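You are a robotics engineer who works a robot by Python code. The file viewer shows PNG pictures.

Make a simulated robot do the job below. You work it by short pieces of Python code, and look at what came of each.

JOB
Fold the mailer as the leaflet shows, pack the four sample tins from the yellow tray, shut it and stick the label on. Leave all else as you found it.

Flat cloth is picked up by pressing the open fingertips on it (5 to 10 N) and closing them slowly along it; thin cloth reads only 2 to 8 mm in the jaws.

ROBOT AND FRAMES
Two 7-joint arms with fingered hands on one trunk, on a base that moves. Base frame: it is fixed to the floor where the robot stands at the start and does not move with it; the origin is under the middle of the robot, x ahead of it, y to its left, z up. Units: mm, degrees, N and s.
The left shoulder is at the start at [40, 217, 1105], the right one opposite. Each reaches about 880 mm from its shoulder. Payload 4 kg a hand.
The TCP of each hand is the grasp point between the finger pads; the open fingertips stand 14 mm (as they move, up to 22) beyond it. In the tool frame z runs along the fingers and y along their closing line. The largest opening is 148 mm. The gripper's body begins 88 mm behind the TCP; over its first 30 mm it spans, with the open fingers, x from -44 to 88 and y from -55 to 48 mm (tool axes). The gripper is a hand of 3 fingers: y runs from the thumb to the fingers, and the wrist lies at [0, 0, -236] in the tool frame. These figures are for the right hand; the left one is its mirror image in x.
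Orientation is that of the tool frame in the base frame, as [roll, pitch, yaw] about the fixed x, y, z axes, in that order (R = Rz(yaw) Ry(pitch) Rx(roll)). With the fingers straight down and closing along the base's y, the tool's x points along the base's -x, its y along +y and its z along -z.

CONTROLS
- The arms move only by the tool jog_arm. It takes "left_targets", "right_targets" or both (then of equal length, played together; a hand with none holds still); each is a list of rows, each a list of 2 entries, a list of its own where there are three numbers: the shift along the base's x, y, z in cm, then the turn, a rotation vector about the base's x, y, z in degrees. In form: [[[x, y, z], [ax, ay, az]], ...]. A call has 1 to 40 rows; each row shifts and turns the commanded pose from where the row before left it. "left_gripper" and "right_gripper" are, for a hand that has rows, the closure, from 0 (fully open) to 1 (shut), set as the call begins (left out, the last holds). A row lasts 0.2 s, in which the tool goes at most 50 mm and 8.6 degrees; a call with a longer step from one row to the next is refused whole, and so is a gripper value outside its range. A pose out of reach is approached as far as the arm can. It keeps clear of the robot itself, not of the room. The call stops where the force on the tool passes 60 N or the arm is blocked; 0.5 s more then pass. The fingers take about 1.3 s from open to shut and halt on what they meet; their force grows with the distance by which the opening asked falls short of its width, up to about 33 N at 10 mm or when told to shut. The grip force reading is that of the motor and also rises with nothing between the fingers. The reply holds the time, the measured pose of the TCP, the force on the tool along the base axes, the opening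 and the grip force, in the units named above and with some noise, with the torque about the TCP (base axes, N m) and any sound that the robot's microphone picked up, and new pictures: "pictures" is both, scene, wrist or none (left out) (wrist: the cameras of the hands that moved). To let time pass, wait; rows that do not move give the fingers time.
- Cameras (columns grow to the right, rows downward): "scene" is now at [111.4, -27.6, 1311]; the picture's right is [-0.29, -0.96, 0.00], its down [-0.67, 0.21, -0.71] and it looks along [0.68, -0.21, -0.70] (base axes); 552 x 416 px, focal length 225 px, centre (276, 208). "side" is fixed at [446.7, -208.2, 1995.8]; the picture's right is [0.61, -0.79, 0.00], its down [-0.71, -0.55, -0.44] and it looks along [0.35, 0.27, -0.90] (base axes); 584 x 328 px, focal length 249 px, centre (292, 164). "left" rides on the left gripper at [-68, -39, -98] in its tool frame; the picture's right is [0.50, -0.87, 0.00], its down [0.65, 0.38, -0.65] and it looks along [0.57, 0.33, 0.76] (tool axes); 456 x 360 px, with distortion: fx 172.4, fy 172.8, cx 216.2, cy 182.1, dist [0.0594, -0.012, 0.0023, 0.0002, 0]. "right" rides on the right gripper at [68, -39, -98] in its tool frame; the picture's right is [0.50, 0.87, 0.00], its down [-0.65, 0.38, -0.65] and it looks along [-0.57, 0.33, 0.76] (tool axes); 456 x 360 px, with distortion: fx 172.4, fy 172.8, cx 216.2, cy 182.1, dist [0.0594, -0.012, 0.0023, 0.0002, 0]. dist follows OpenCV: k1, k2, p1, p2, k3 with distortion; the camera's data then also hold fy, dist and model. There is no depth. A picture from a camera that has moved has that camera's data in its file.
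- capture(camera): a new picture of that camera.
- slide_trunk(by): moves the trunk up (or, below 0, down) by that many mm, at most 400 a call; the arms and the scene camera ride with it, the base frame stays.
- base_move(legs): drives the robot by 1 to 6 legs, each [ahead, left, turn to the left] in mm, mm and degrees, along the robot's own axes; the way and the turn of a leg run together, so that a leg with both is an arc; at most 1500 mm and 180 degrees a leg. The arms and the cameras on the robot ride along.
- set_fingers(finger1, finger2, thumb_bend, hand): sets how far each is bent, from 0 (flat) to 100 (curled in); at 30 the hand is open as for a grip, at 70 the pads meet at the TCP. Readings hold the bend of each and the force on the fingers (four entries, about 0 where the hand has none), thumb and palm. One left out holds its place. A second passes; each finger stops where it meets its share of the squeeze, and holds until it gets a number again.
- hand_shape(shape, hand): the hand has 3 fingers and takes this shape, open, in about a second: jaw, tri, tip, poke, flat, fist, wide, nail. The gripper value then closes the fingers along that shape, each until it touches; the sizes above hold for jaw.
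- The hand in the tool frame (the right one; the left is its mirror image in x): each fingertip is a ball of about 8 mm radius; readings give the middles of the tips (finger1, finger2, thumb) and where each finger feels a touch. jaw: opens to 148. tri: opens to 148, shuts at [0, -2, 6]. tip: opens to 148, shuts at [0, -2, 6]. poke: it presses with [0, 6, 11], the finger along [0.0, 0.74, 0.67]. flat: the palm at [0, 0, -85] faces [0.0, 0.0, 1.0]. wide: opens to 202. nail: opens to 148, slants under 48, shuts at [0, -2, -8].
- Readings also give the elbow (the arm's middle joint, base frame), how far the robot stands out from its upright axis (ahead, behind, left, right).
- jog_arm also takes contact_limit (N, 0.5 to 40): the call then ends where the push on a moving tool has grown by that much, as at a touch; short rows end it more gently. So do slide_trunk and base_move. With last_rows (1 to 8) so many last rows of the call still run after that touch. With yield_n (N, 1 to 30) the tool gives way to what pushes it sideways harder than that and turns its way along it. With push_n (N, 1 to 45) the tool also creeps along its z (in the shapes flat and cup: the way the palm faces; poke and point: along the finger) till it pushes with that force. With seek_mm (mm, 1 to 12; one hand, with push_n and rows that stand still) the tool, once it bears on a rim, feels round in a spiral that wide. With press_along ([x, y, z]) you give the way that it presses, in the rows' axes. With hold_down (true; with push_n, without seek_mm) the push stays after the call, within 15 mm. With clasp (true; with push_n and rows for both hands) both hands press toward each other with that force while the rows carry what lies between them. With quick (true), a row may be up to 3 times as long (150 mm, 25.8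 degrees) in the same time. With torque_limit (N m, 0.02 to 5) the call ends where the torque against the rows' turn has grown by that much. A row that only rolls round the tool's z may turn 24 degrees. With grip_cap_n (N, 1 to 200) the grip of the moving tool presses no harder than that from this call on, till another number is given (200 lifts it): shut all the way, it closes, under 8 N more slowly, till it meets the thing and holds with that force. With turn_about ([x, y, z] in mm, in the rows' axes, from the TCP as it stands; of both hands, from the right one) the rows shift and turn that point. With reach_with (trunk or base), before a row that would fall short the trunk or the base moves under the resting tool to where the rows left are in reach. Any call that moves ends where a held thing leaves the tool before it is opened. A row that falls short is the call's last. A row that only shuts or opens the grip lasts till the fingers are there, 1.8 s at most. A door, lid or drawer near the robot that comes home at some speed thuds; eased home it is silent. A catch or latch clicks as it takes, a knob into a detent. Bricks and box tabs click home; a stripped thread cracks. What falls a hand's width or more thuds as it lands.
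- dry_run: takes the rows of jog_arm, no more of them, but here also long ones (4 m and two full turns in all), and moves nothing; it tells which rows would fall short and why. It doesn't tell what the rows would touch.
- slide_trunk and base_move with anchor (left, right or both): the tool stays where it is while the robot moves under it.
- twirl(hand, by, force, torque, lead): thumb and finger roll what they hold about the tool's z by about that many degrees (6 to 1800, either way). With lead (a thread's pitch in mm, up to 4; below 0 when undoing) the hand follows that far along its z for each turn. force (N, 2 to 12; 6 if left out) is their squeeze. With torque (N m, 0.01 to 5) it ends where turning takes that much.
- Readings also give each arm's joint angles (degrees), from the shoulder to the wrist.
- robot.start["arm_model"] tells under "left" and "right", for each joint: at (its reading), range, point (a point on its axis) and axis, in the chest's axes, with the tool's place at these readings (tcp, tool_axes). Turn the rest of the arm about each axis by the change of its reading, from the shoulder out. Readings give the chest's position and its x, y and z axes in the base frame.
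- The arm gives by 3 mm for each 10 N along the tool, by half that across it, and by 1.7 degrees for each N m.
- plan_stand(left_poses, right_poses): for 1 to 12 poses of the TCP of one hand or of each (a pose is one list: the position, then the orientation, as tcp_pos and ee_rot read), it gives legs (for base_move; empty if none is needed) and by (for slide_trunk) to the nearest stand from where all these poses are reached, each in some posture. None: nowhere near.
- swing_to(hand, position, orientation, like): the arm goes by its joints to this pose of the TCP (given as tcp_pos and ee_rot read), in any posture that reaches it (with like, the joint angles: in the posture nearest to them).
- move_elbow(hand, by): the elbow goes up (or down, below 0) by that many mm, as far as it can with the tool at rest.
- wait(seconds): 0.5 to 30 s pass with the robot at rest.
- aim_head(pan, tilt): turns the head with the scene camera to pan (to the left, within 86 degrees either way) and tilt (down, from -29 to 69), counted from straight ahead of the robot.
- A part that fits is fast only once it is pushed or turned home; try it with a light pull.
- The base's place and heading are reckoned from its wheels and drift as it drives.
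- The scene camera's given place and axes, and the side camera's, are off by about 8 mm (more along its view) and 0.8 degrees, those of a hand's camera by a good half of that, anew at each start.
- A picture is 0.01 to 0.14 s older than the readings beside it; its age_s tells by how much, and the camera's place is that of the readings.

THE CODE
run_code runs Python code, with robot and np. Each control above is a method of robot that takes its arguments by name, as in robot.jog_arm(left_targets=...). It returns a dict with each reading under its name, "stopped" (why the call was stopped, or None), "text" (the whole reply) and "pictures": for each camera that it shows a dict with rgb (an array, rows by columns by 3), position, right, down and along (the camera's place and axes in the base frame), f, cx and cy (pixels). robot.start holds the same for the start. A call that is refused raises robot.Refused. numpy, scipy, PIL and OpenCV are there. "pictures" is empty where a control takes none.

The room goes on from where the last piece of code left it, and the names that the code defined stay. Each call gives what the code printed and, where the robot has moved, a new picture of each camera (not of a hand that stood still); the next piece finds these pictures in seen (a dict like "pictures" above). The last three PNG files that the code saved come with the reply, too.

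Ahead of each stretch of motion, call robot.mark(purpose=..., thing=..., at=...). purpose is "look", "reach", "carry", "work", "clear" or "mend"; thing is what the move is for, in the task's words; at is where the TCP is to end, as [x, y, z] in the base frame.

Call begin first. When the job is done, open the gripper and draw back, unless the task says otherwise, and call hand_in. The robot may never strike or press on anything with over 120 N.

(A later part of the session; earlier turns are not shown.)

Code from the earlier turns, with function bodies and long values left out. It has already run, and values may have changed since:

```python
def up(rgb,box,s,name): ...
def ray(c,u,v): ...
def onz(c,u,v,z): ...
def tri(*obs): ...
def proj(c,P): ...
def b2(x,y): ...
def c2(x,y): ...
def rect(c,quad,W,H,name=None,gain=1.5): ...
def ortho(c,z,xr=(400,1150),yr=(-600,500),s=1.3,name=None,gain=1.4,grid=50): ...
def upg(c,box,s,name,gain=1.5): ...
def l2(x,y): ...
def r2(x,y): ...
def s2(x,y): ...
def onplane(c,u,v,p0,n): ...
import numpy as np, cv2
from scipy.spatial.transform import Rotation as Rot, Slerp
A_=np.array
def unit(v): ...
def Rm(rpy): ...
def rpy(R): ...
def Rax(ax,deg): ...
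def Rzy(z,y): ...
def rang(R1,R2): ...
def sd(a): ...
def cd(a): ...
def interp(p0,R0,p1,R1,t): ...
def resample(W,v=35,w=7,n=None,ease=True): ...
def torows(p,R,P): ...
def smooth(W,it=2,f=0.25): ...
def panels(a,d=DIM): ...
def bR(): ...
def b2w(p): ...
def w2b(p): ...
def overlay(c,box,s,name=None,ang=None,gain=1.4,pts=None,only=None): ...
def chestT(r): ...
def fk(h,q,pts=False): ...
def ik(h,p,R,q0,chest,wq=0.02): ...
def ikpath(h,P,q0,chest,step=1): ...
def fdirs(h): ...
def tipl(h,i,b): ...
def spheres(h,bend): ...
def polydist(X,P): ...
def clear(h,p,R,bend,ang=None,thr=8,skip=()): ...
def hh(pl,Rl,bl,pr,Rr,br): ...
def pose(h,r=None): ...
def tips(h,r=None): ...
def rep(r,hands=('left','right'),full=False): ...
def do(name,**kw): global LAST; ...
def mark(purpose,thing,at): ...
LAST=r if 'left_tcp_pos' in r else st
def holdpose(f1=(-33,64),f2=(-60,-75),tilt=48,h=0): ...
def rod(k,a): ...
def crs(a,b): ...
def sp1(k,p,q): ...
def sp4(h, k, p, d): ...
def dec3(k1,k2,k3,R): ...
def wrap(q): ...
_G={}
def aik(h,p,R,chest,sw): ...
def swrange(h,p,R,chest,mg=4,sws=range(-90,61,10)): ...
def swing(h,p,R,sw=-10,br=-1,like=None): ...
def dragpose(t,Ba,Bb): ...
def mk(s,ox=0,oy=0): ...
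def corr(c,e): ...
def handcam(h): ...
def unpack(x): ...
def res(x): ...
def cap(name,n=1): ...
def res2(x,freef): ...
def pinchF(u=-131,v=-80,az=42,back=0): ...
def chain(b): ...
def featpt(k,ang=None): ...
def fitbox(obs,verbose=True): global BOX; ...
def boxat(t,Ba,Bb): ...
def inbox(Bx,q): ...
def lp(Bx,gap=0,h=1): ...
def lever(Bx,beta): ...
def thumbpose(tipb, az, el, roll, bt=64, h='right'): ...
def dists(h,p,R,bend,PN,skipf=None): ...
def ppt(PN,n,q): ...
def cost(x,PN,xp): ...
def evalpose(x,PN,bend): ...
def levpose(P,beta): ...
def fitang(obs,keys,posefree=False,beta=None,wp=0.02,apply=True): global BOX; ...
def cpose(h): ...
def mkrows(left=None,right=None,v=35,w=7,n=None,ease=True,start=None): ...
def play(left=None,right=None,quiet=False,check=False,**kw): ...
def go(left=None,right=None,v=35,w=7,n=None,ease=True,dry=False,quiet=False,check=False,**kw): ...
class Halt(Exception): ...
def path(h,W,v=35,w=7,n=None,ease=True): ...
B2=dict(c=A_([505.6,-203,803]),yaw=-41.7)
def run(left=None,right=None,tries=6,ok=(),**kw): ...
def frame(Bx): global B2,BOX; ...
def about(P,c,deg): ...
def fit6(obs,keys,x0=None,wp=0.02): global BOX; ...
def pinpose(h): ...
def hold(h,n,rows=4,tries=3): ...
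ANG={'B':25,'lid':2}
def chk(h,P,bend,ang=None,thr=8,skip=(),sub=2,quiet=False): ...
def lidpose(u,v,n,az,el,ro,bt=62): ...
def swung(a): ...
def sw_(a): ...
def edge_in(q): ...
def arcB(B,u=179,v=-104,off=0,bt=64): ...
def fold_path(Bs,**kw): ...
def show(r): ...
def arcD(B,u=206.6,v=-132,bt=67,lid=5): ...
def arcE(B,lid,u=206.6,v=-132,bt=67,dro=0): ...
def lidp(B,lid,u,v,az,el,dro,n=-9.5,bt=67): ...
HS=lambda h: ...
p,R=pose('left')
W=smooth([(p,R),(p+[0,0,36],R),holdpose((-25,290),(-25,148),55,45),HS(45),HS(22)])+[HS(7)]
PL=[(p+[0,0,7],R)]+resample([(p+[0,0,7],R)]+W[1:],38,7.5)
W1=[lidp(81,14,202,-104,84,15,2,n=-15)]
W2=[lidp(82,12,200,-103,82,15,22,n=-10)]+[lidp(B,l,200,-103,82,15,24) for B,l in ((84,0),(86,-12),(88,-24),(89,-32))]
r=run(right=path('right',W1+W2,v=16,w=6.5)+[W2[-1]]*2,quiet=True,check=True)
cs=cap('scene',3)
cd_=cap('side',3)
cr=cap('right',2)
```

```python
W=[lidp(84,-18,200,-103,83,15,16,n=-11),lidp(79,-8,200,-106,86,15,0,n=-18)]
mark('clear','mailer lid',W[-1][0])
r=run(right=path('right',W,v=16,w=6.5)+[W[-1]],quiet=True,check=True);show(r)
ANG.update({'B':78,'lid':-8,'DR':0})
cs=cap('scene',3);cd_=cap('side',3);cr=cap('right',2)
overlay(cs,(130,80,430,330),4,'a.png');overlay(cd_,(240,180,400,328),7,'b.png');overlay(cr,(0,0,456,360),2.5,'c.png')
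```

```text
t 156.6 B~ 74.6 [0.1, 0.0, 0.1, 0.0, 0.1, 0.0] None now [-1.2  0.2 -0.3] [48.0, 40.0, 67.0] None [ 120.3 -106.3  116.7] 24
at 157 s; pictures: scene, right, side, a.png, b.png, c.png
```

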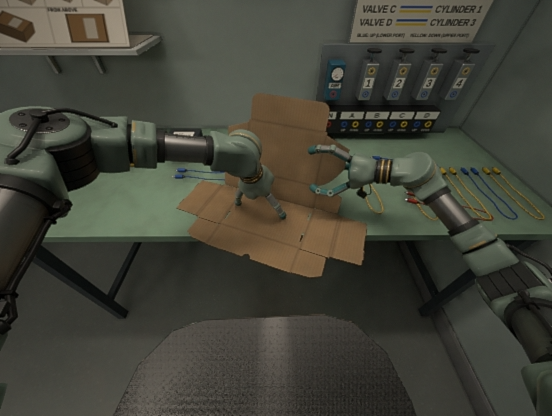

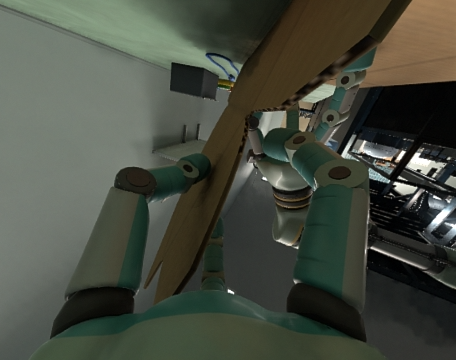

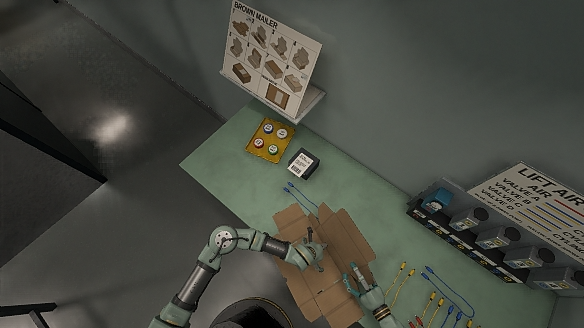

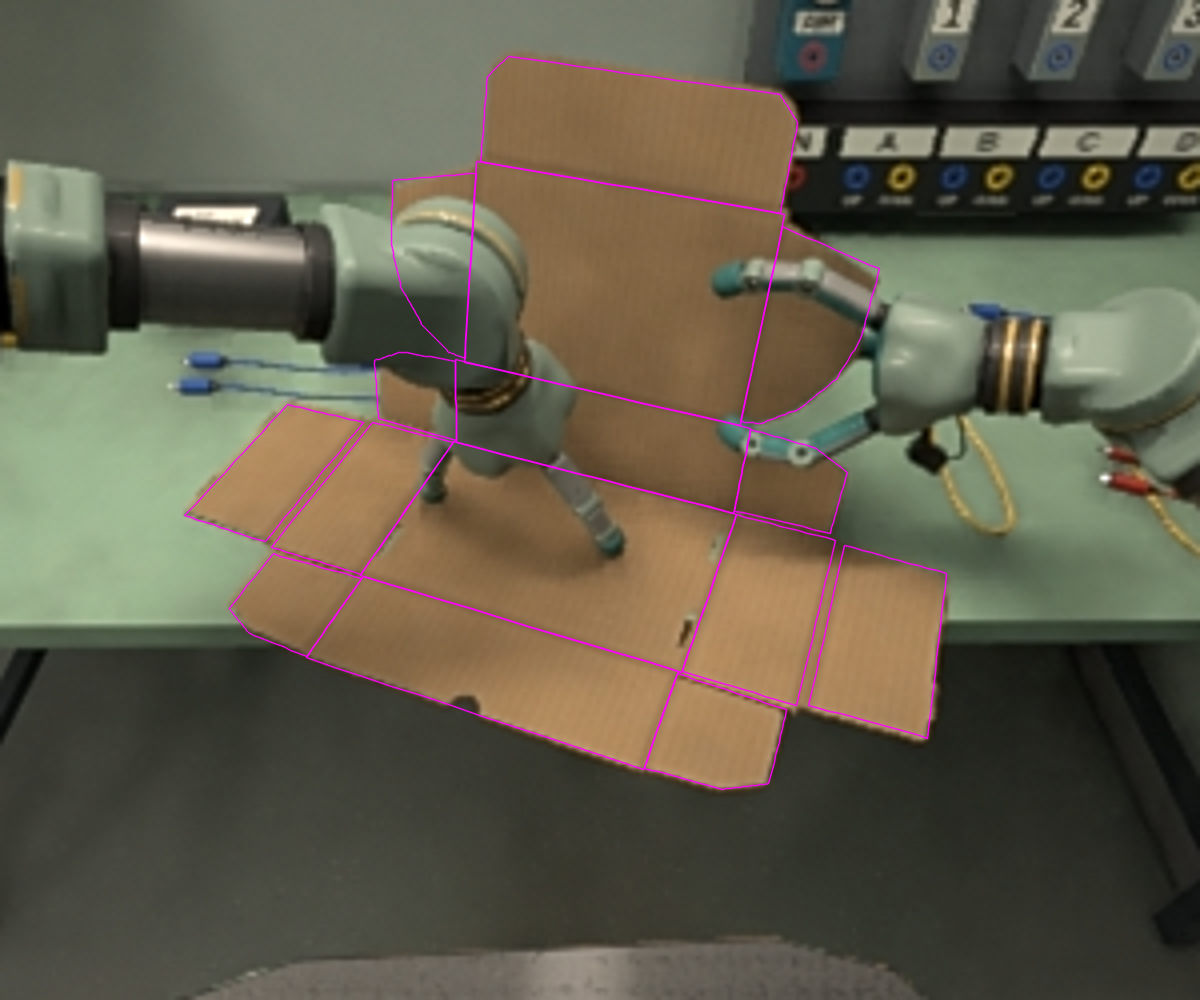

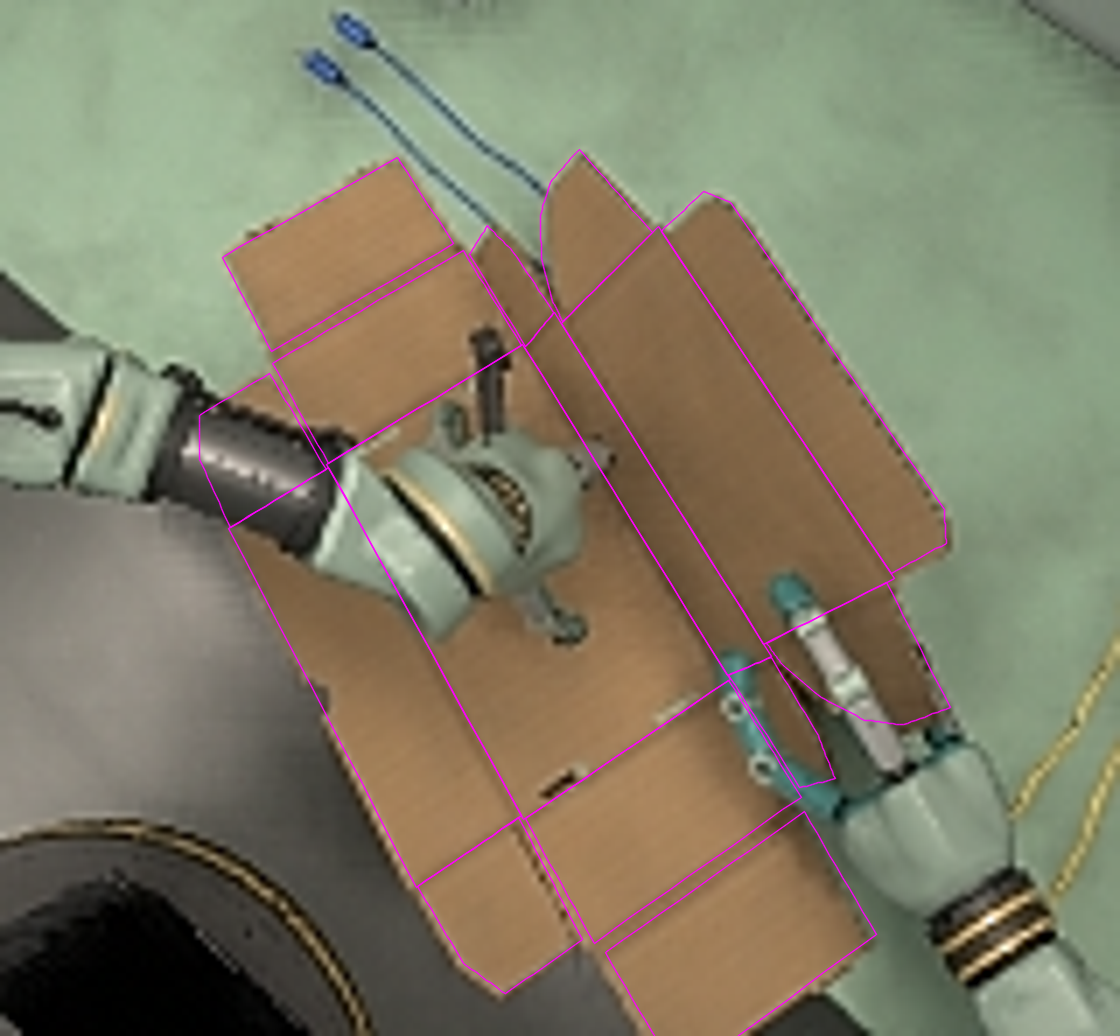

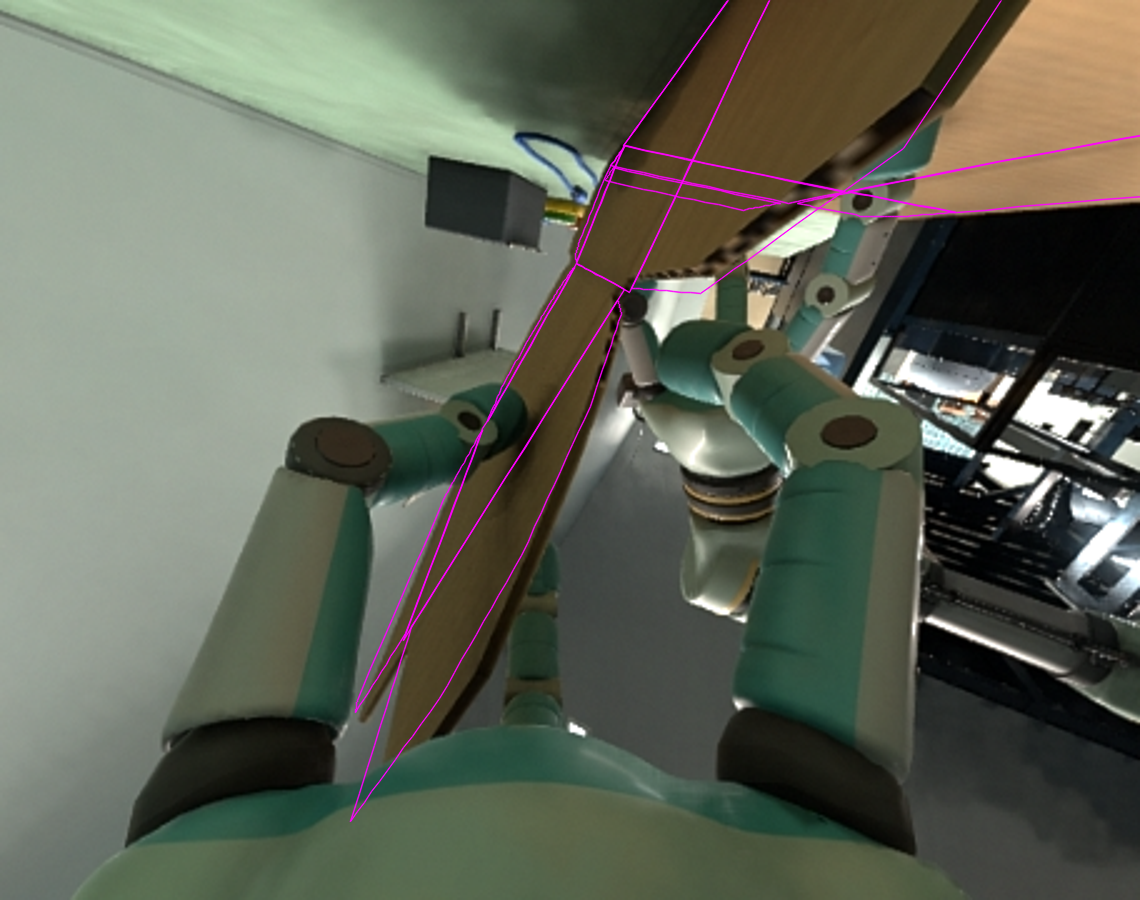

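```python
src='''
import time
def pdv(X,P):
    n=unit(np.cross(P[1]-P[0],P[2]-P[0]));cen=P.mean(0);rad=np.linalg.norm(P-cen,axis=1).max()
    out=np.full(len(X),200.,np.float32);dz=(X-P[0])@n
    m=(np.abs(dz)<100)&(((X-cen)**2).sum(1)<(rad+90)**2)
    if m.any(): out[m]=polydist(X[m],P)
    return out
def clrv(h,Ps,Rs,bend,ang,tgt=(),ti=(),other=None,zt=0):
    """min clearance for many poses; ti: fingers whose last link may touch panels tgt"""
    S,N=spheres(h,bend);X=(Ps[:,None]+np.einsum('nij,kj->nki',Rs,S[:,:3]));n,k,_=X.shape;Xf=X.reshape(-1,3)
    bon=A_([30. if nm in ['tip%d'%i for i in ti] else (9. if nm in ['f%d.2'%i for i in ti] else 0.) for nm in N]);D=np.full((n,k),200.)
    for nm,P in panels(ang).items():
        if nm[0]=='_': continue
        D=np.minimum(D,pdv(Xf,b2w(P)).reshape(n,k)-S[:,3]-1+(bon if nm in tgt else 0))
    dx=np.maximum(0,518.5+0.033*X[...,1]-X[...,0]);dz=X[...,2]-801.3-zt
    D=np.minimum(D,np.where(dx>0,np.hypot(dx,np.maximum(0,np.maximum(dz,-dz-40))),dz)-S[:,3])
    if other is not None:
        for y in other: D=np.minimum(D,np.linalg.norm(X-y[:3],axis=2)-y[3]-S[:,3]-4)
    return D.min(1),D.argmin(1),N
def handS(h,p=None,R=None,bend=None,arm=True):
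    if p is None: p,R=pose(h)
    S,N=spheres(h,bend if bend is not None else LAST[h+'_bend']);Y=np.c_[p+S[:,:3]@R.T,S[:,3]]
    Y=Y[[i for i in range(len(Y)) if not(N[i][0]=='f' and i%2)]]
    if arm:
        W=p-236*R[:,2];E=A_(LAST[h+'_elbow'],float);Y=np.r_[Y,[np.r_[W+(E-W)*t,50] for t in (.2,.4,.6,.8,1)]]
    return Y
def Raer(az,el,ro): 
    z=A_([cd(az)*cd(el),sd(az)*cd(el),-sd(el)]);y=A_([cd(az)*sd(el),sd(az)*sd(el),cd(el)])
    return Rax([0,0,1],B2['yaw'])@np.stack([np.cross(y,z),y,z],1)@Rax([0,0,1],ro)
def ogrid(azs,els,ros):
    G=A_([(a,e,r) for a in azs for e in els for r in ros],float);return G,A_([Raer(*g) for g in G])
def reachpen(h,Ps,Rs):
    cp,CR=chestT(LAST);Sh=cp+CR@(_G[h]['S']+[4,0,-3.5]);W=Ps-236*Rs[:,:,2];d=np.linalg.norm(W-Sh,axis=1);t=np.linalg.norm((W-cp)[:,:2],axis=1)
    return np.maximum(0,d-610)+np.maximum(0,340-d)+np.maximum(0,310-t)
def sweep(h,keys,tl,bend,grid,tgt,ti,other=None,R0=None,R1=None,want=10,wr=1.,maxstep=26,extra=None,verbose=True):
    """keys: list of (tip world, ang). DP over orientations"""
    G,Rs=grid;C=[];info=[]
    for j,(tp,ang) in enumerate(keys):
        Ps=tp-Rs@tl;pen=reachpen(h,Ps,Rs);ok=np.where(pen<40)[0]
        c,am,N=clrv(h,Ps[ok],Rs[ok],bend,ang,tgt,ti,other)
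        cost=np.maximum(0,want-c)**2*0.6+np.maximum(0,1.5-c)*60+pen[ok]*3+(extra(j,Rs[ok]) if extra else 0)
        o=np.argsort(cost)[:1500];C.append((ok[o],cost[o],c[o],[N[a] for a in am[o]]))
    Q=Rot.from_matrix(Rs).as_quat()
    def dist(a,b): return 2*np.degrees(np.arccos(np.clip(np.abs(a@b.T),0,1)))
    tot=C[0][1]+(0.25*dist(Q[C[0][0]],Rot.from_matrix(R0).as_quat()[None])[:,0] if R0 is not None else 0);bp=[]
    for j in range(1,len(keys)):
        d=dist(Q[C[j][0]],Q[C[j-1][0]]);T=tot[None]+wr*(0.3*d+0.02*d**2)+np.maximum(0,d-maxstep)*20
        bp.append(T.argmin(1));tot=T.min(1)+C[j][1]
    if R1 is not None: tot=tot+0.25*dist(Q[C[-1][0]],Rot.from_matrix(R1).as_quat()[None])[:,0]
    i=int(tot.argmin());idx=[i]
    for b in bp[::-1]: i=b[i];idx.append(i)
    idx=idx[::-1];out=[G[C[j][0][i]] for j,i in enumerate(idx)]
    if verbose: print(bend,'cost',round(float(tot.min())),' '.join('%s:%d(%s)'%(out[j].astype(int).tolist(),C[j][2][i],C[j][3][i]) for j,i in enumerate(idx)))
    return A_(out),float(tot.min())
'''
open('lib4.py','w').write(src);exec(src)
ANG.clear();ANG.update({'B':78,'lid':-8})
OT=handS('left');grid=ogrid(range(30,131,10),range(-20,71,10),range(-60,181,15))
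Fs=[0,15,30,45,60,75,90,105,120,130,140]
t0=time.time()
for bend in [(22,22,62),(70,22,64),(22,70,64),(70,70,66),(40,40,60)]:
    keys=[(b2w(ppt(panels({**ANG,'F':F}),'F',[-138,-104,-9.5])),{**ANG,'F':F}) for F in Fs]
    sweep('right',keys,tipl('right',2,bend[2]),bend,grid,('F','FR'),(2,),OT,R0=pose('right')[1])
    print(time.time()-t0)
```

```text
(22, 22, 62) cost 45 [80, 0, 15]:11(f2.2) [80, 0, 15]:11(f2.2) [80, 0, 15]:11(f2.2) [80, 0, 15]:11(f2.2) [80, 0, 15]:11(f2.2) [80, 0, 15]:10(f2.1) [80, 10, 30]:11(f2.2) [80, 10, 30]:9(f2.1) [80, 20, 30]:9(f2.1) [80, 30, 30]:11(f2.2) [80, 30, 30]:10(tip1)
7.583392858505249
(70, 22, 64) cost 96 [80, -20, -60]:5(tip0) [80, -20, -60]:9(tip0) [70, -20, -45]:9(tip0) [70, -20, -30]:10(tip0) [70, -20, -15]:10(tip0) [70, -20, 0]:10(tip0) [70, -10, 15]:9(tip0) [70, 0, 30]:8(tip0) [70, 10, 45]:8(tip0) [70, 10, 45]:11(f2.2) [70, 10, 45]:8(f2.1)
15.251645803451538
(22, 70, 64) cost 145 [90, 0, 0]:6(tip1) [90, 0, 0]:6(body-120) [90, 0, 15]:6(body-120) [90, 10, 30]:7(tip1) [90, 20, 45]:7(tip1) [90, 20, 60]:7(tip1) [100, 20, 75]:7(tip1) [100, 20, 90]:7(tip1) [110, 20, 105]:7(tip1) [110, 20, 105]:7(tip1) [110, 20, 105]:5(tip1)
24.135699033737183
(70, 70, 66) cost 477 [90, 10, 0]:2(tip0) [90, 10, 15]:2(tip0) [90, 10, 30]:2(tip0) [90, 10, 45]:2(tip0) [90, 10, 60]:2(tip0) [90, 10, 75]:2(tip0) [90, 10, 90]:2(tip0) [100, 10, 105]:2(tip0) [100, 10, 120]:2(tip0) [110, 20, 135]:2(tip1) [130, 20, 150]:2(tip0)
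31.88174533843994
(40, 40, 60) cost 45 [80, 0, 15]:10(f2.1) [80, 0, 15]:11(f2.2) [80, 0, 15]:11(f2.2) [80, 0, 30]:11(f2.2) [80, 0, 30]:11(f2.2) [80, 0, 30]:11(f2.2) [80, 0, 30]:10(f2.1) [80, 10, 30]:9(f2.1) [80, 20, 30]:9(f2.1) [80, 20, 30]:8(f2.1) [80, 20, 30]:7(f2.1)
40.35916590690613
at 157 s; pictures: none, as the robot has not moved
```

```python
grid=ogrid(range(70,101,5),range(-5,46,5),range(0,61,5))
bend=(48,40,67)
keys=[(b2w(ppt(panels({**ANG,'F':F}),'F',[-137,-104,-9.5])),{**ANG,'F':F}) for F in Fs]
O,_=sweep('right',keys,tipl('right',2,67),bend,grid,('F','FR'),(2,),OT,want=11)
O2,_=sweep('right',keys,tipl('right',2,62),(30,30,62),grid,('F','FR'),(2,),OT,want=11)
```

```text
(48, 40, 67) cost 20 [75, 5, 15]:11(f2.2) [75, 0, 15]:11(f1.0) [75, 0, 15]:12(f2.2) [80, 0, 20]:10(body-120) [80, 0, 20]:11(body-120) [80, 5, 25]:11(f2.2) [80, 10, 30]:11(f2.2) [80, 15, 35]:11(f2.2) [80, 20, 35]:10(f2.1) [75, 25, 35]:11(f2.2) [75, 25, 35]:10(f2.1)
(30, 30, 62) cost 15 [80, 0, 20]:10(body-120) [80, 0, 20]:11(body-120) [80, 0, 20]:11(f2.2) [80, 0, 25]:11(f2.2) [80, 0, 25]:11(f2.2) [80, 5, 30]:11(f2.2) [80, 10, 35]:11(f2.2) [80, 15, 35]:11(f2.2) [75, 20, 35]:11(f2.2) [75, 20, 35]:11(f2.2) [75, 20, 35]:9(f2.1)
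at 157 s; pictures: none, as the robot has not moved
```

```python
def tippose(tb,o,h='right',i=2,b=67):
    R=Raer(*o);return inbox(B2,tb)-R@tipl(h,i,b),R
def arcF(F,r=61,v=-104,n=-9.5):
    o=[np.interp(F,[0,30,60,90,120,140],a) for a in ([76,77,80,80,78,76],[2,1,2,10,20,25],[15,16,21,30,35,35])]
    return tippose(ppt(panels({'F':F}),'F',[-76.3-r,v,n]),o)
p,R=cpose('right')
W=[(p,R),tippose([122,-205,128],[86,15,-71]),tippose([30,-235,105],[82,12,-35]),tippose([-100,-170,60],[78,6,5]),tippose([-178,-115,25],[76,3,14]),tippose([-178,-104,-16],[76,2,15])]
P=resample(smooth(W)+[arcF(0,n=-14)],38,8)
o=chk('right',P,bend,thr=12)
print([hh(*pose('left'),(31,30,69),*q,bend)[0] for q in P])
print(robot.dry_run(right_targets=torows(p,R,P))['text'])
PF=resample([P[-1]]+[arcF(F) for F in range(0,141,5)],14,6.5)
print(len(PF),robot.dry_run(right_targets=torows(p,R,P[1::2]+[P[-1]]+PF))['text'])
```

```text
chk right 18 {'DR:tip2': (1.7, 1.5), 'FR:f1.0': (3.3, 16.0), 'DR:f2.2': (4.9, 1.0), 'F:tip2': (5.0, 17.0), 'FR:f1.1': (6.2, 16.0), 'FR:f1.2': (6.2, 16.0), 'F:tip1': (6.5, 16.0), 'F:f1.2': (6.6, 16.0), 'FR:tip1': (6.6, 16.0), 'F:f2.2': (7.0, 17.0), 'SR:f1.2': (7.0, 17.0), 'base:f1.2': (7.1, 17.0), 'base:tip1': (7.4, 17.0), 'SR:tip1': (8.0, 17.0), 'SR:f1.1': (8.5, 17.0), 'FR:f2.2': (8.7, 17.0), 'FR:tip2': (10.1, 17.0), 'FR:palm': (10.4, 17.0), 'FR:body-120': (10.4, 17.0), 'lid:tip2': (11.8, 0.0)}
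[108, 136, 161, 170, 173, 174, 173, 171, 167, 161, 153, 145, 131, 124, 123, 123, 104, 91]
every row is in reach
right fingertips at the last pose, as now bent (base frame): [[392.0, -250.0, 838.0], [468.0, -308.0, 819.0], [415.0, -272.0, 792.0]]
13 every row is in reach
right fingertips at the last pose, as now bent (base frame): [[514.0, -283.0, 901.0], [568.0, -350.0, 856.0], [510.0, -311.0, 853.0]]
at 157 s; pictures: scene, side
```

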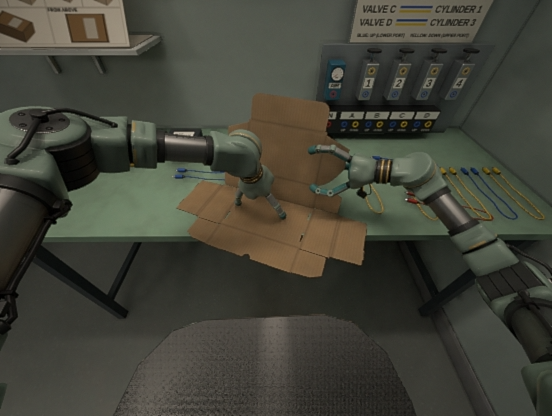

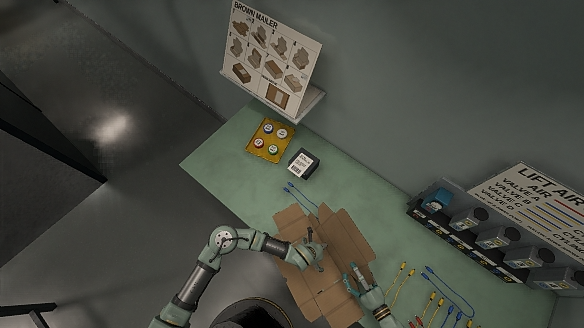

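```python
def arcF(F,r=61,v=-104,n=-9.5):
    o=[np.interp(F,[0,30,60,90,120,140],a) for a in ([76,77,80,80,78,76],[3,1,2,10,20,25],[5,14,21,30,35,35])]
    return tippose(ppt(panels({'F':F}),'F',[-76.3-r,v,n]),o)
W=[(p,R),tippose([130,-215,126],[86,15,-71]),tippose([30,-240,105],[82,12,-35]),tippose([-105,-170,60],[78,6,0]),tippose([-180,-115,25],[76,3,4]),tippose([-178,-104,-18],[76,3,4])]
P=resample(smooth(W)+[arcF(0,n=-16)],38,8)
o=chk('right',P,bend,thr=10)
mark('reach','mailer front wall',P[-1][0])
r=run(right=P,check=True)
cs=cap('scene',3);cr=cap('right',2)
overlay(cs,(130,80,430,330),4,'a.png');overlay(cr,(0,0,456,360),2.5,'c.png')
```

```text
chk right 17 {'F:tip2': (7.0, 16.0), 'DR:tip2': (7.2, 0.0), 'DR:f2.2': (8.6, 0.0), 'F:f2.2': (9.0, 16.0)}
NOT RUN: right hand would fall short: row 15 (row 15: the arm would meet the robot's body; short by 4.0 mm and 0.0 degrees; another posture of the arm reaches the last pose; with reach_with the robot looks for a place from which the rows are in reach)
right fingertips at the last pose, as now bent (base frame): [[386.0, -245.0, 830.0], [463.0, -304.0, 828.0], [414.0, -272.0, 791.0]]
Traceback (most recent call last):
  File "code110", line 8, in <module>
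    r=run(right=P,check=True)
  File "code60", line 7, in run
    if r is None: raise Halt('not in reach')
                  ^^^^^^^^^^^^^^^^^^^^^^^^^^
Halt: not in reach
at 157 s; pictures: scene, side
```

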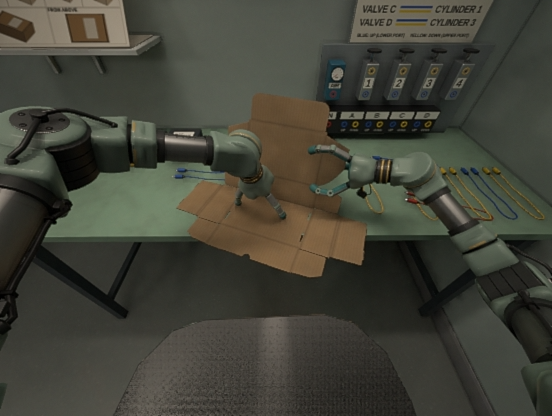

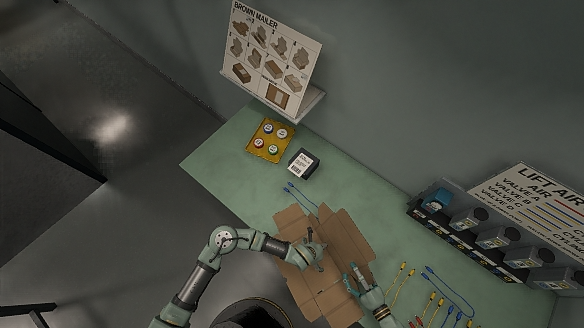

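```python
W=[(p,R),tippose([130,-215,126],[86,15,-71]),tippose([30,-240,105],[84,12,-35]),tippose([-105,-170,60],[82,6,0]),tippose([-178,-118,25],[82,3,4]),tippose([-175,-108,-18],[81,3,4])]
P=resample(smooth(W)+[tippose([-137.3,-104,-16],[78,3,5])],38,8)
o=chk('right',P,bend,thr=10)
mark('reach','mailer front wall',P[-1][0])
r=run(right=P,check=True)
cs=cap('scene',3);cr=cap('right',2)
overlay(cs,(130,80,430,330),4,'a.png');overlay(cr,(0,0,456,360),2.5,'c.png')
```

```text
chk right 17 {'F:tip2': (7.0, 16.0), 'DR:tip2': (7.2, 0.0), 'DR:f2.2': (8.6, 0.0), 'F:f2.2': (9.0, 16.0), 'FR:body-120': (9.3, 16.0)}
t 160.6 stopped: None
  right p [414.1, -275.7, 801.4] rot [93.0, -4.8, 145.0] F [-0.5, -0.6, 0.2] T [0.0, 0.0, 0.0] w 40.5 gf 0.1 bend [48.0, 40.0, 67.0] ff [0.0, 0.0, 0.1, 0.0, 0.1, 0.0]
    q [3.4, 44.8, -42.8, 123.4, -113.4, 6.4, 148.7] elbow [94.5, -679.9, 834.3] tips(box) [[-174.5, -93.0, 26.3], [-78.4, -113.7, 25.1], [-136.3, -105.1, -12.6]]
  >> left_still pressing with: 24
  >> left_touch: [[-74.0, 45.4, 13.1], [75.1, 47.9, 12.1], -]
  >> right joints allow a turn about the tool's z of: [70.0, -360.0]
   cmd-meas right [-2.  -1.1  0.5] 0.2
at 161 s; pictures: scene, right, side, a.png, c.png
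```

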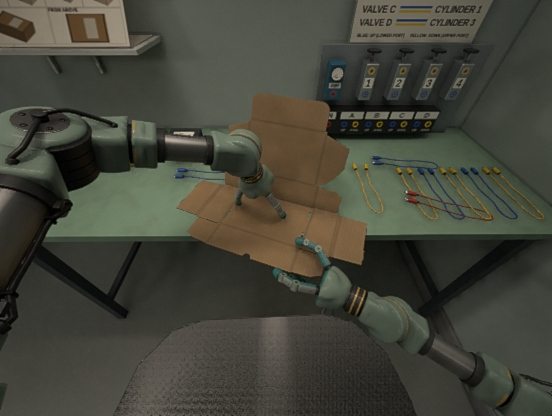

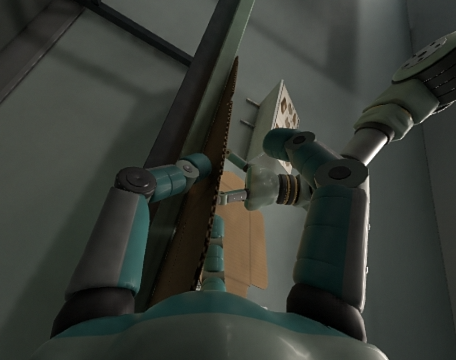

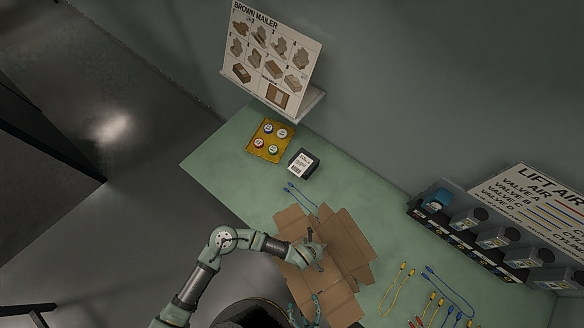

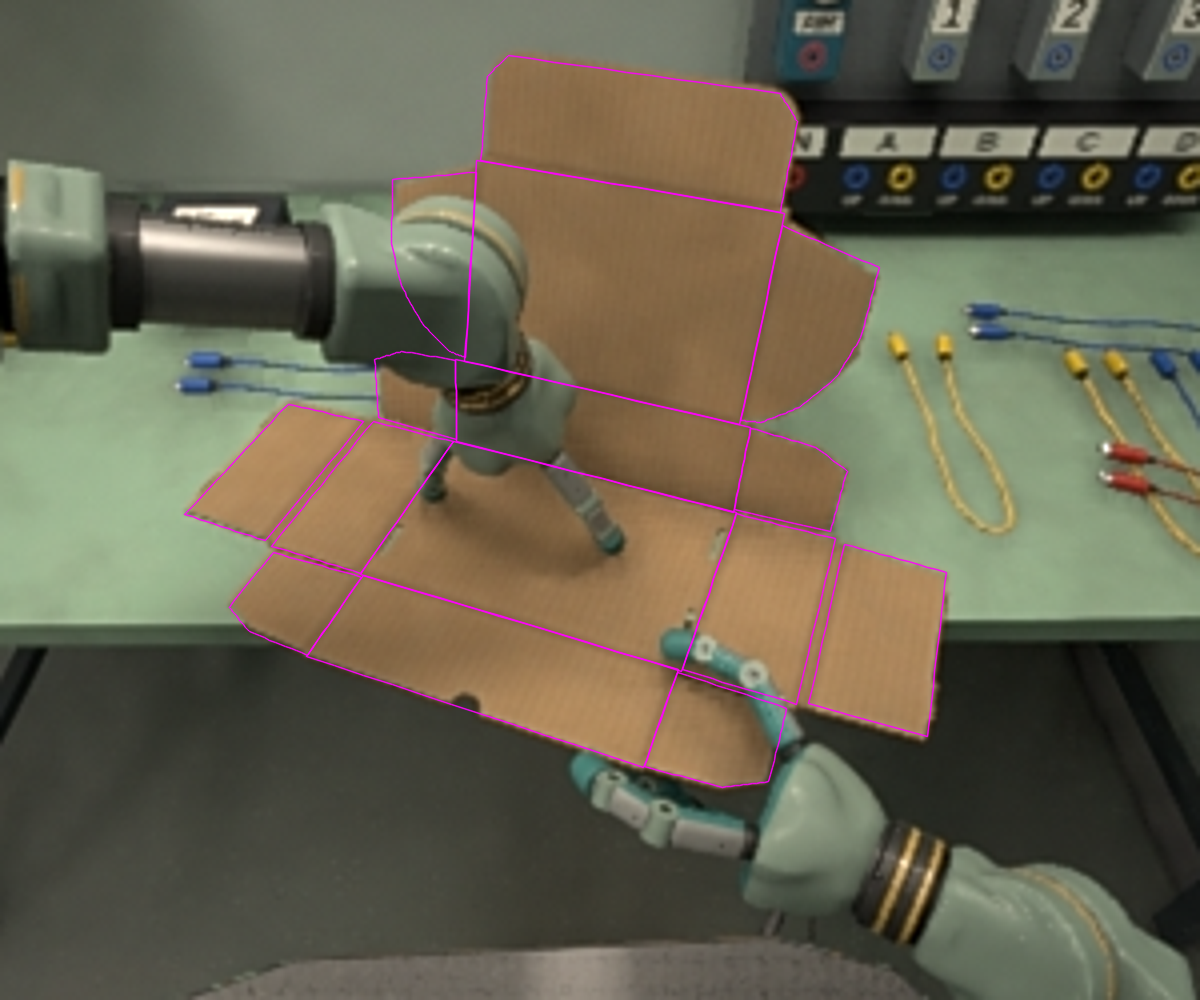

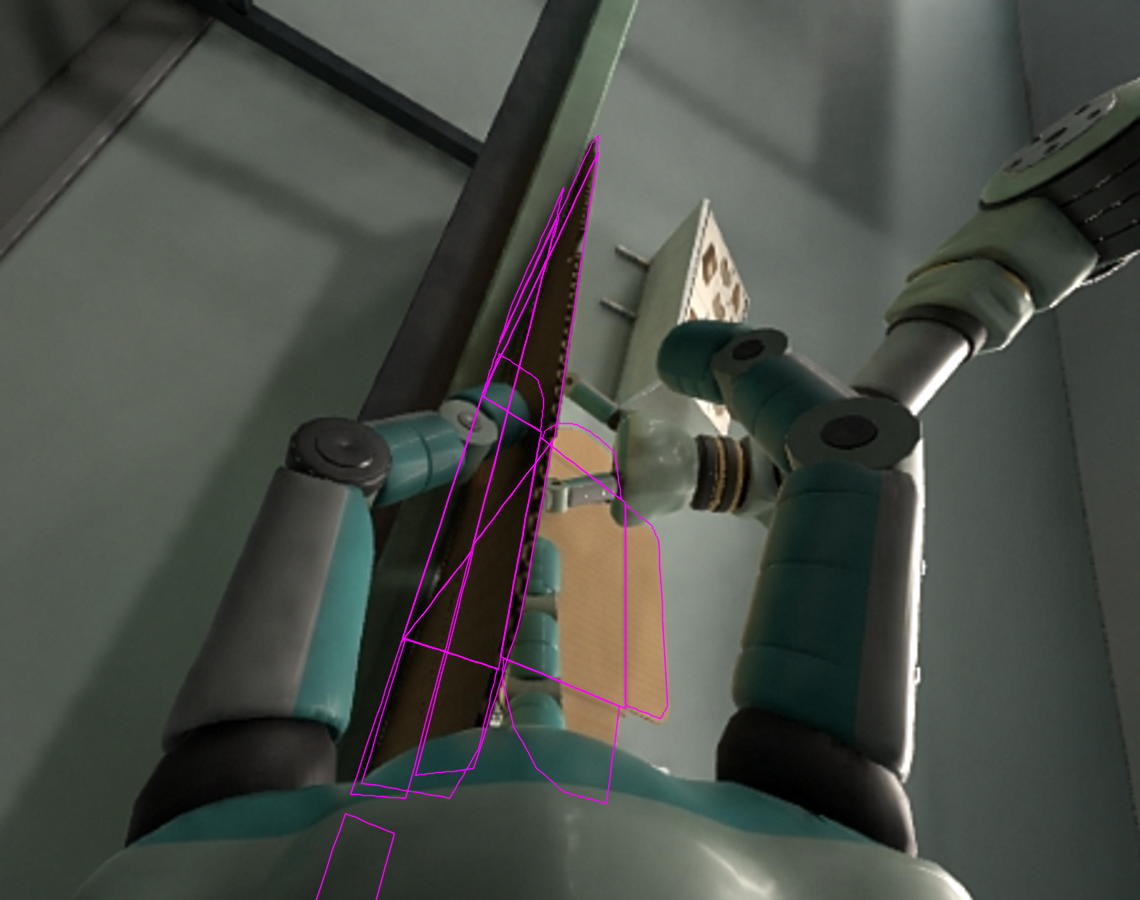

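```python
PF=path('right',[arcF(F) for F in range(5,131,5)],v=11,w=6.5)
mark('work','mailer front wall',PF[-1][0])
r=run(right=PF+[PF[-1]]*2,check=True)
ANG['F']=130
cs=cap('scene',3);cd_=cap('side',3);cr=cap('right',2)
overlay(cs,(130,80,430,330),4,'a.png');overlay(cd_,(240,180,400,328),7,'b.png');overlay(cr,(0,0,456,360),2.5,'c.png')
```

```text
t 164.3 stopped: None
  right p [505.8, -310.5, 872.5] rot [116.6, -32.3, 129.4] F [-2.5, 2.0, 0.7] T [0.01, 0.06, 0.0] w 41.5 gf 1.5 bend [48.0, 40.0, 66.0] ff [0.0, 0.0, 0.0, 0.1, 3.3, 0.1]
    q [16.1, 24.1, -9.5, 125.8, -142.7, 81.9, 172.6] elbow [175.8, -582.6, 793.5] tips(box) [[-53.4, -79.0, 108.9], [24.4, -116.6, 61.9], [-45.3, -104.0, 57.9]]
  >> left_mean force: [-0.04, 1.23, 22.98]
  >> left_still pressing with: 24
  >> left_touch: [[-73.9, 44.9, 12.3], [75.9, 46.3, 11.9], -]
  >> right_mean force: [-3.48, 1.72, 0.03]
  >> right_touch: [-, -, [-4.5, -13.5, 14.2]]
  >> right joints allow a turn about the tool's z of: [30.0, -360.0]
   cmd-meas right [ 0.3 -2.6 -2.8] 0.4
at 164 s; pictures: scene, right, side, a.png, b.png, c.png
```

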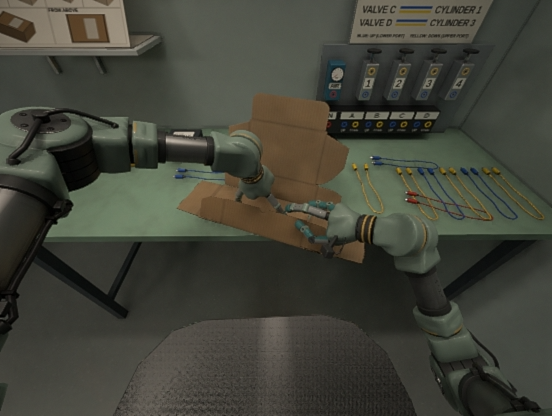

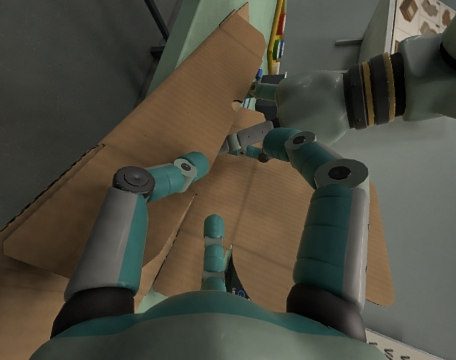

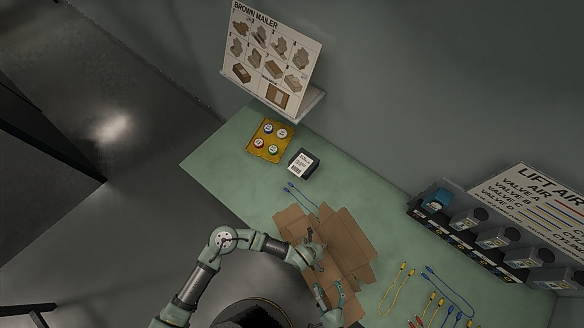

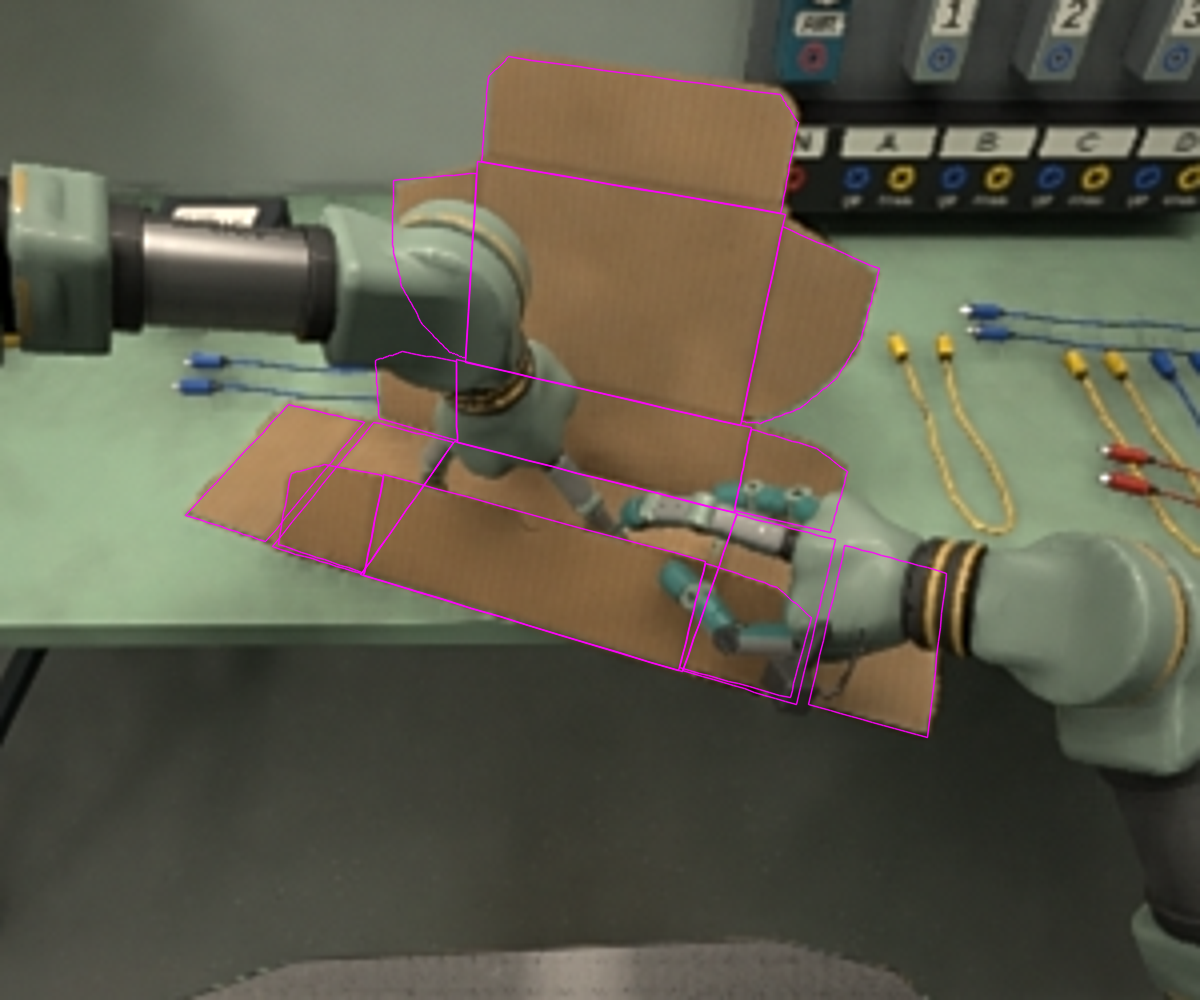

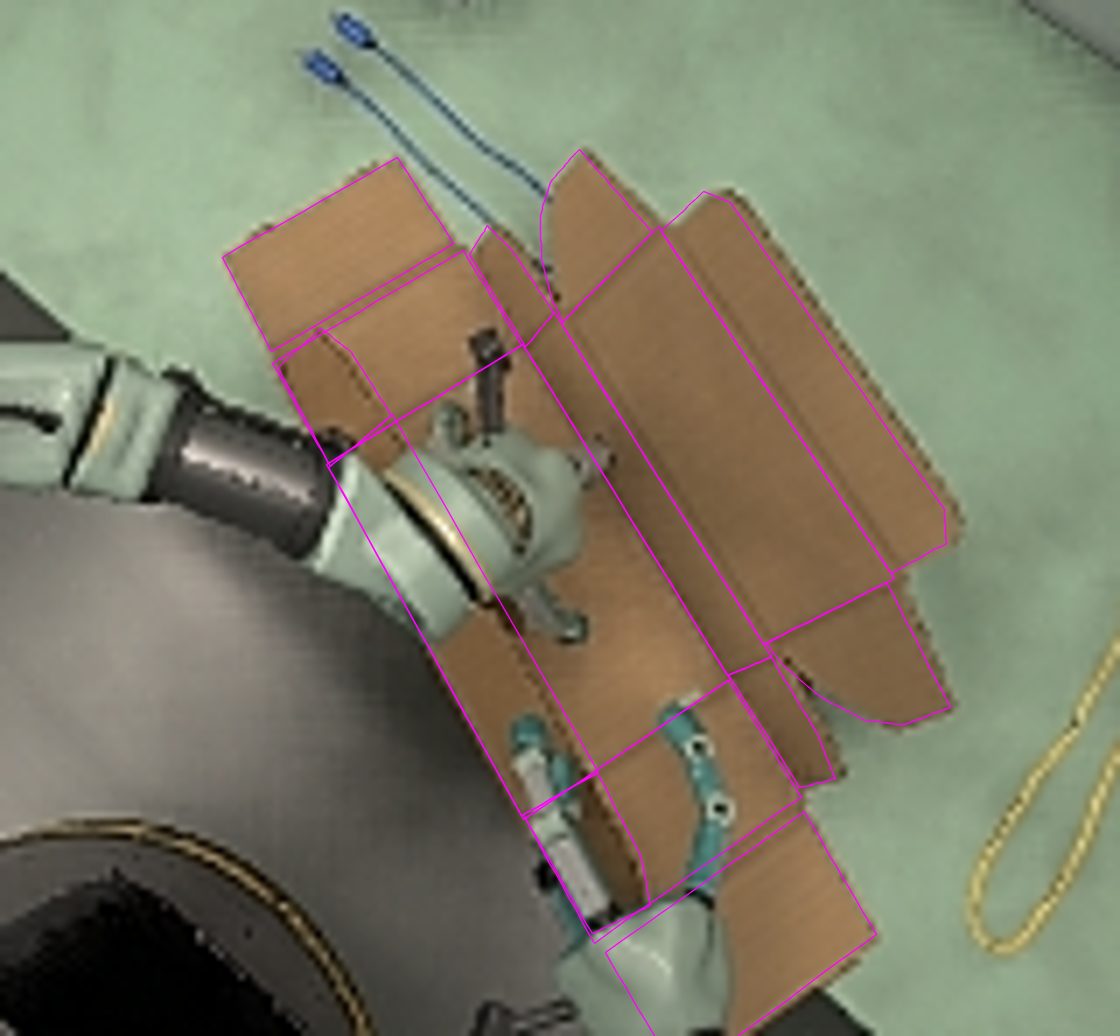

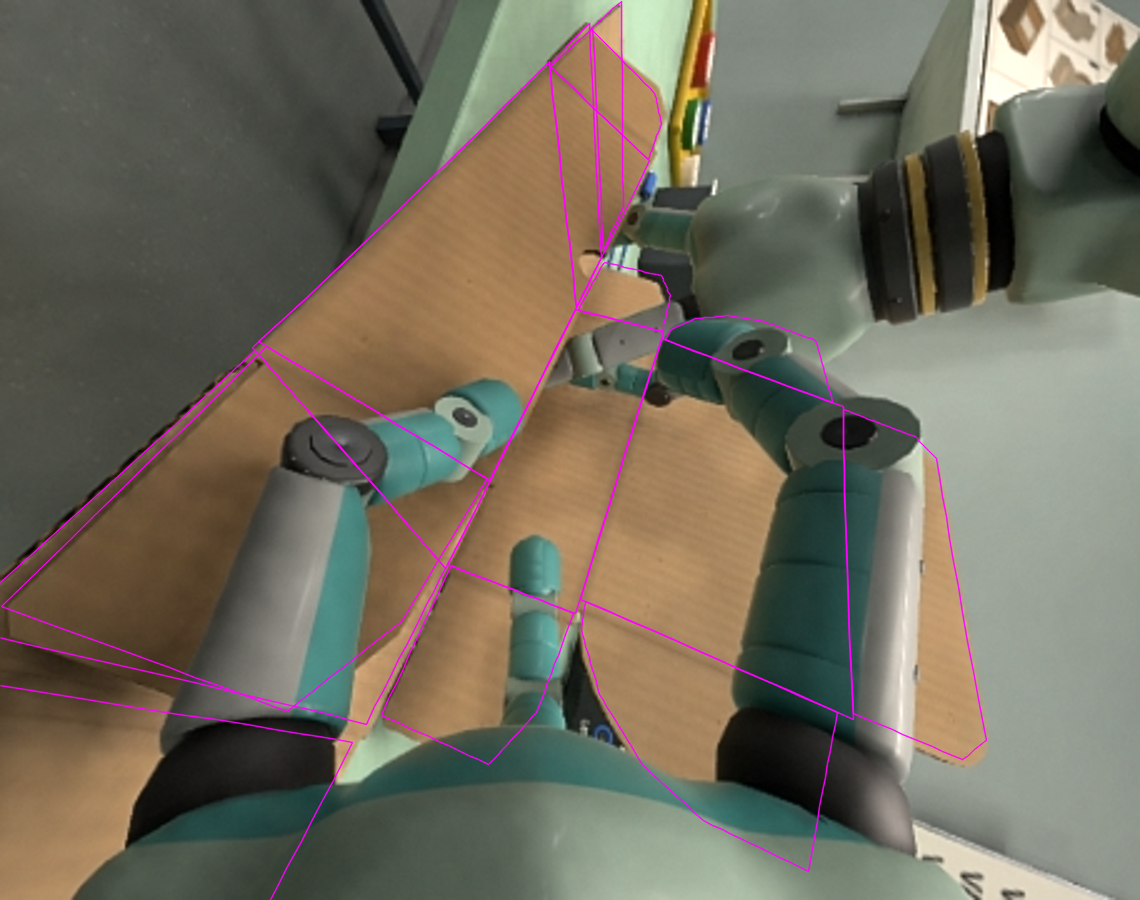

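```python
PF=path('right',[arcF(F,r=60) for F in (134,138,142,147)],v=4,w=3,ease=False)
mark('work','mailer front wall',PF[-1][0])
r=run(right=PF+[PF[-1]]*2,check=True,contact_limit=8,ok=('contact','touch','push'))
ANG['F']=141
cs=cap('scene',3);cr=cap('right',2)
overlay(cs,(130,80,430,330),4,'a.png');overlay(cr,(0,0,456,360),2.5,'c.png')
```

```text
t 165.9 stopped: None
  right p [517.2, -313.7, 861.4] rot [119.3, -31.3, 127.3] F [-6.8, 2.8, 5.1] T [0.11, 0.05, 0.03] w 40.8 gf 4.5 bend [48.0, 40.0, 67.0] ff [0.1, 0.1, 0.0, 0.0, 8.1, 0.0]
    q [17.1, 21.9, -8.5, 123.4, -145.9, 86.3, 169.3] elbow [187.9, -567.8, 789.4] tips(box) [[-41.1, -75.6, 96.7], [35.9, -116.2, 51.0], [-32.6, -102.9, 48.5]]
  >> left_mean force: [0.04, 0.93, 22.18]
  >> left_still pressing with: 24
  >> left_touch: [[-74.3, 45.2, 12.7], [76.6, 46.2, 11.8], -]
  >> right_mean force: [-5.96, 2.81, 4.24]
  >> right_touch: [-, -, [-5.3, -12.1, 12.9]]
  >> right joints allow a turn about the tool's z of: [30.0, -360.0]
   cmd-meas right [ 1.3 -4.1 -3.8] 0.4
at 166 s; pictures: scene, right, side, a.png, c.png
```

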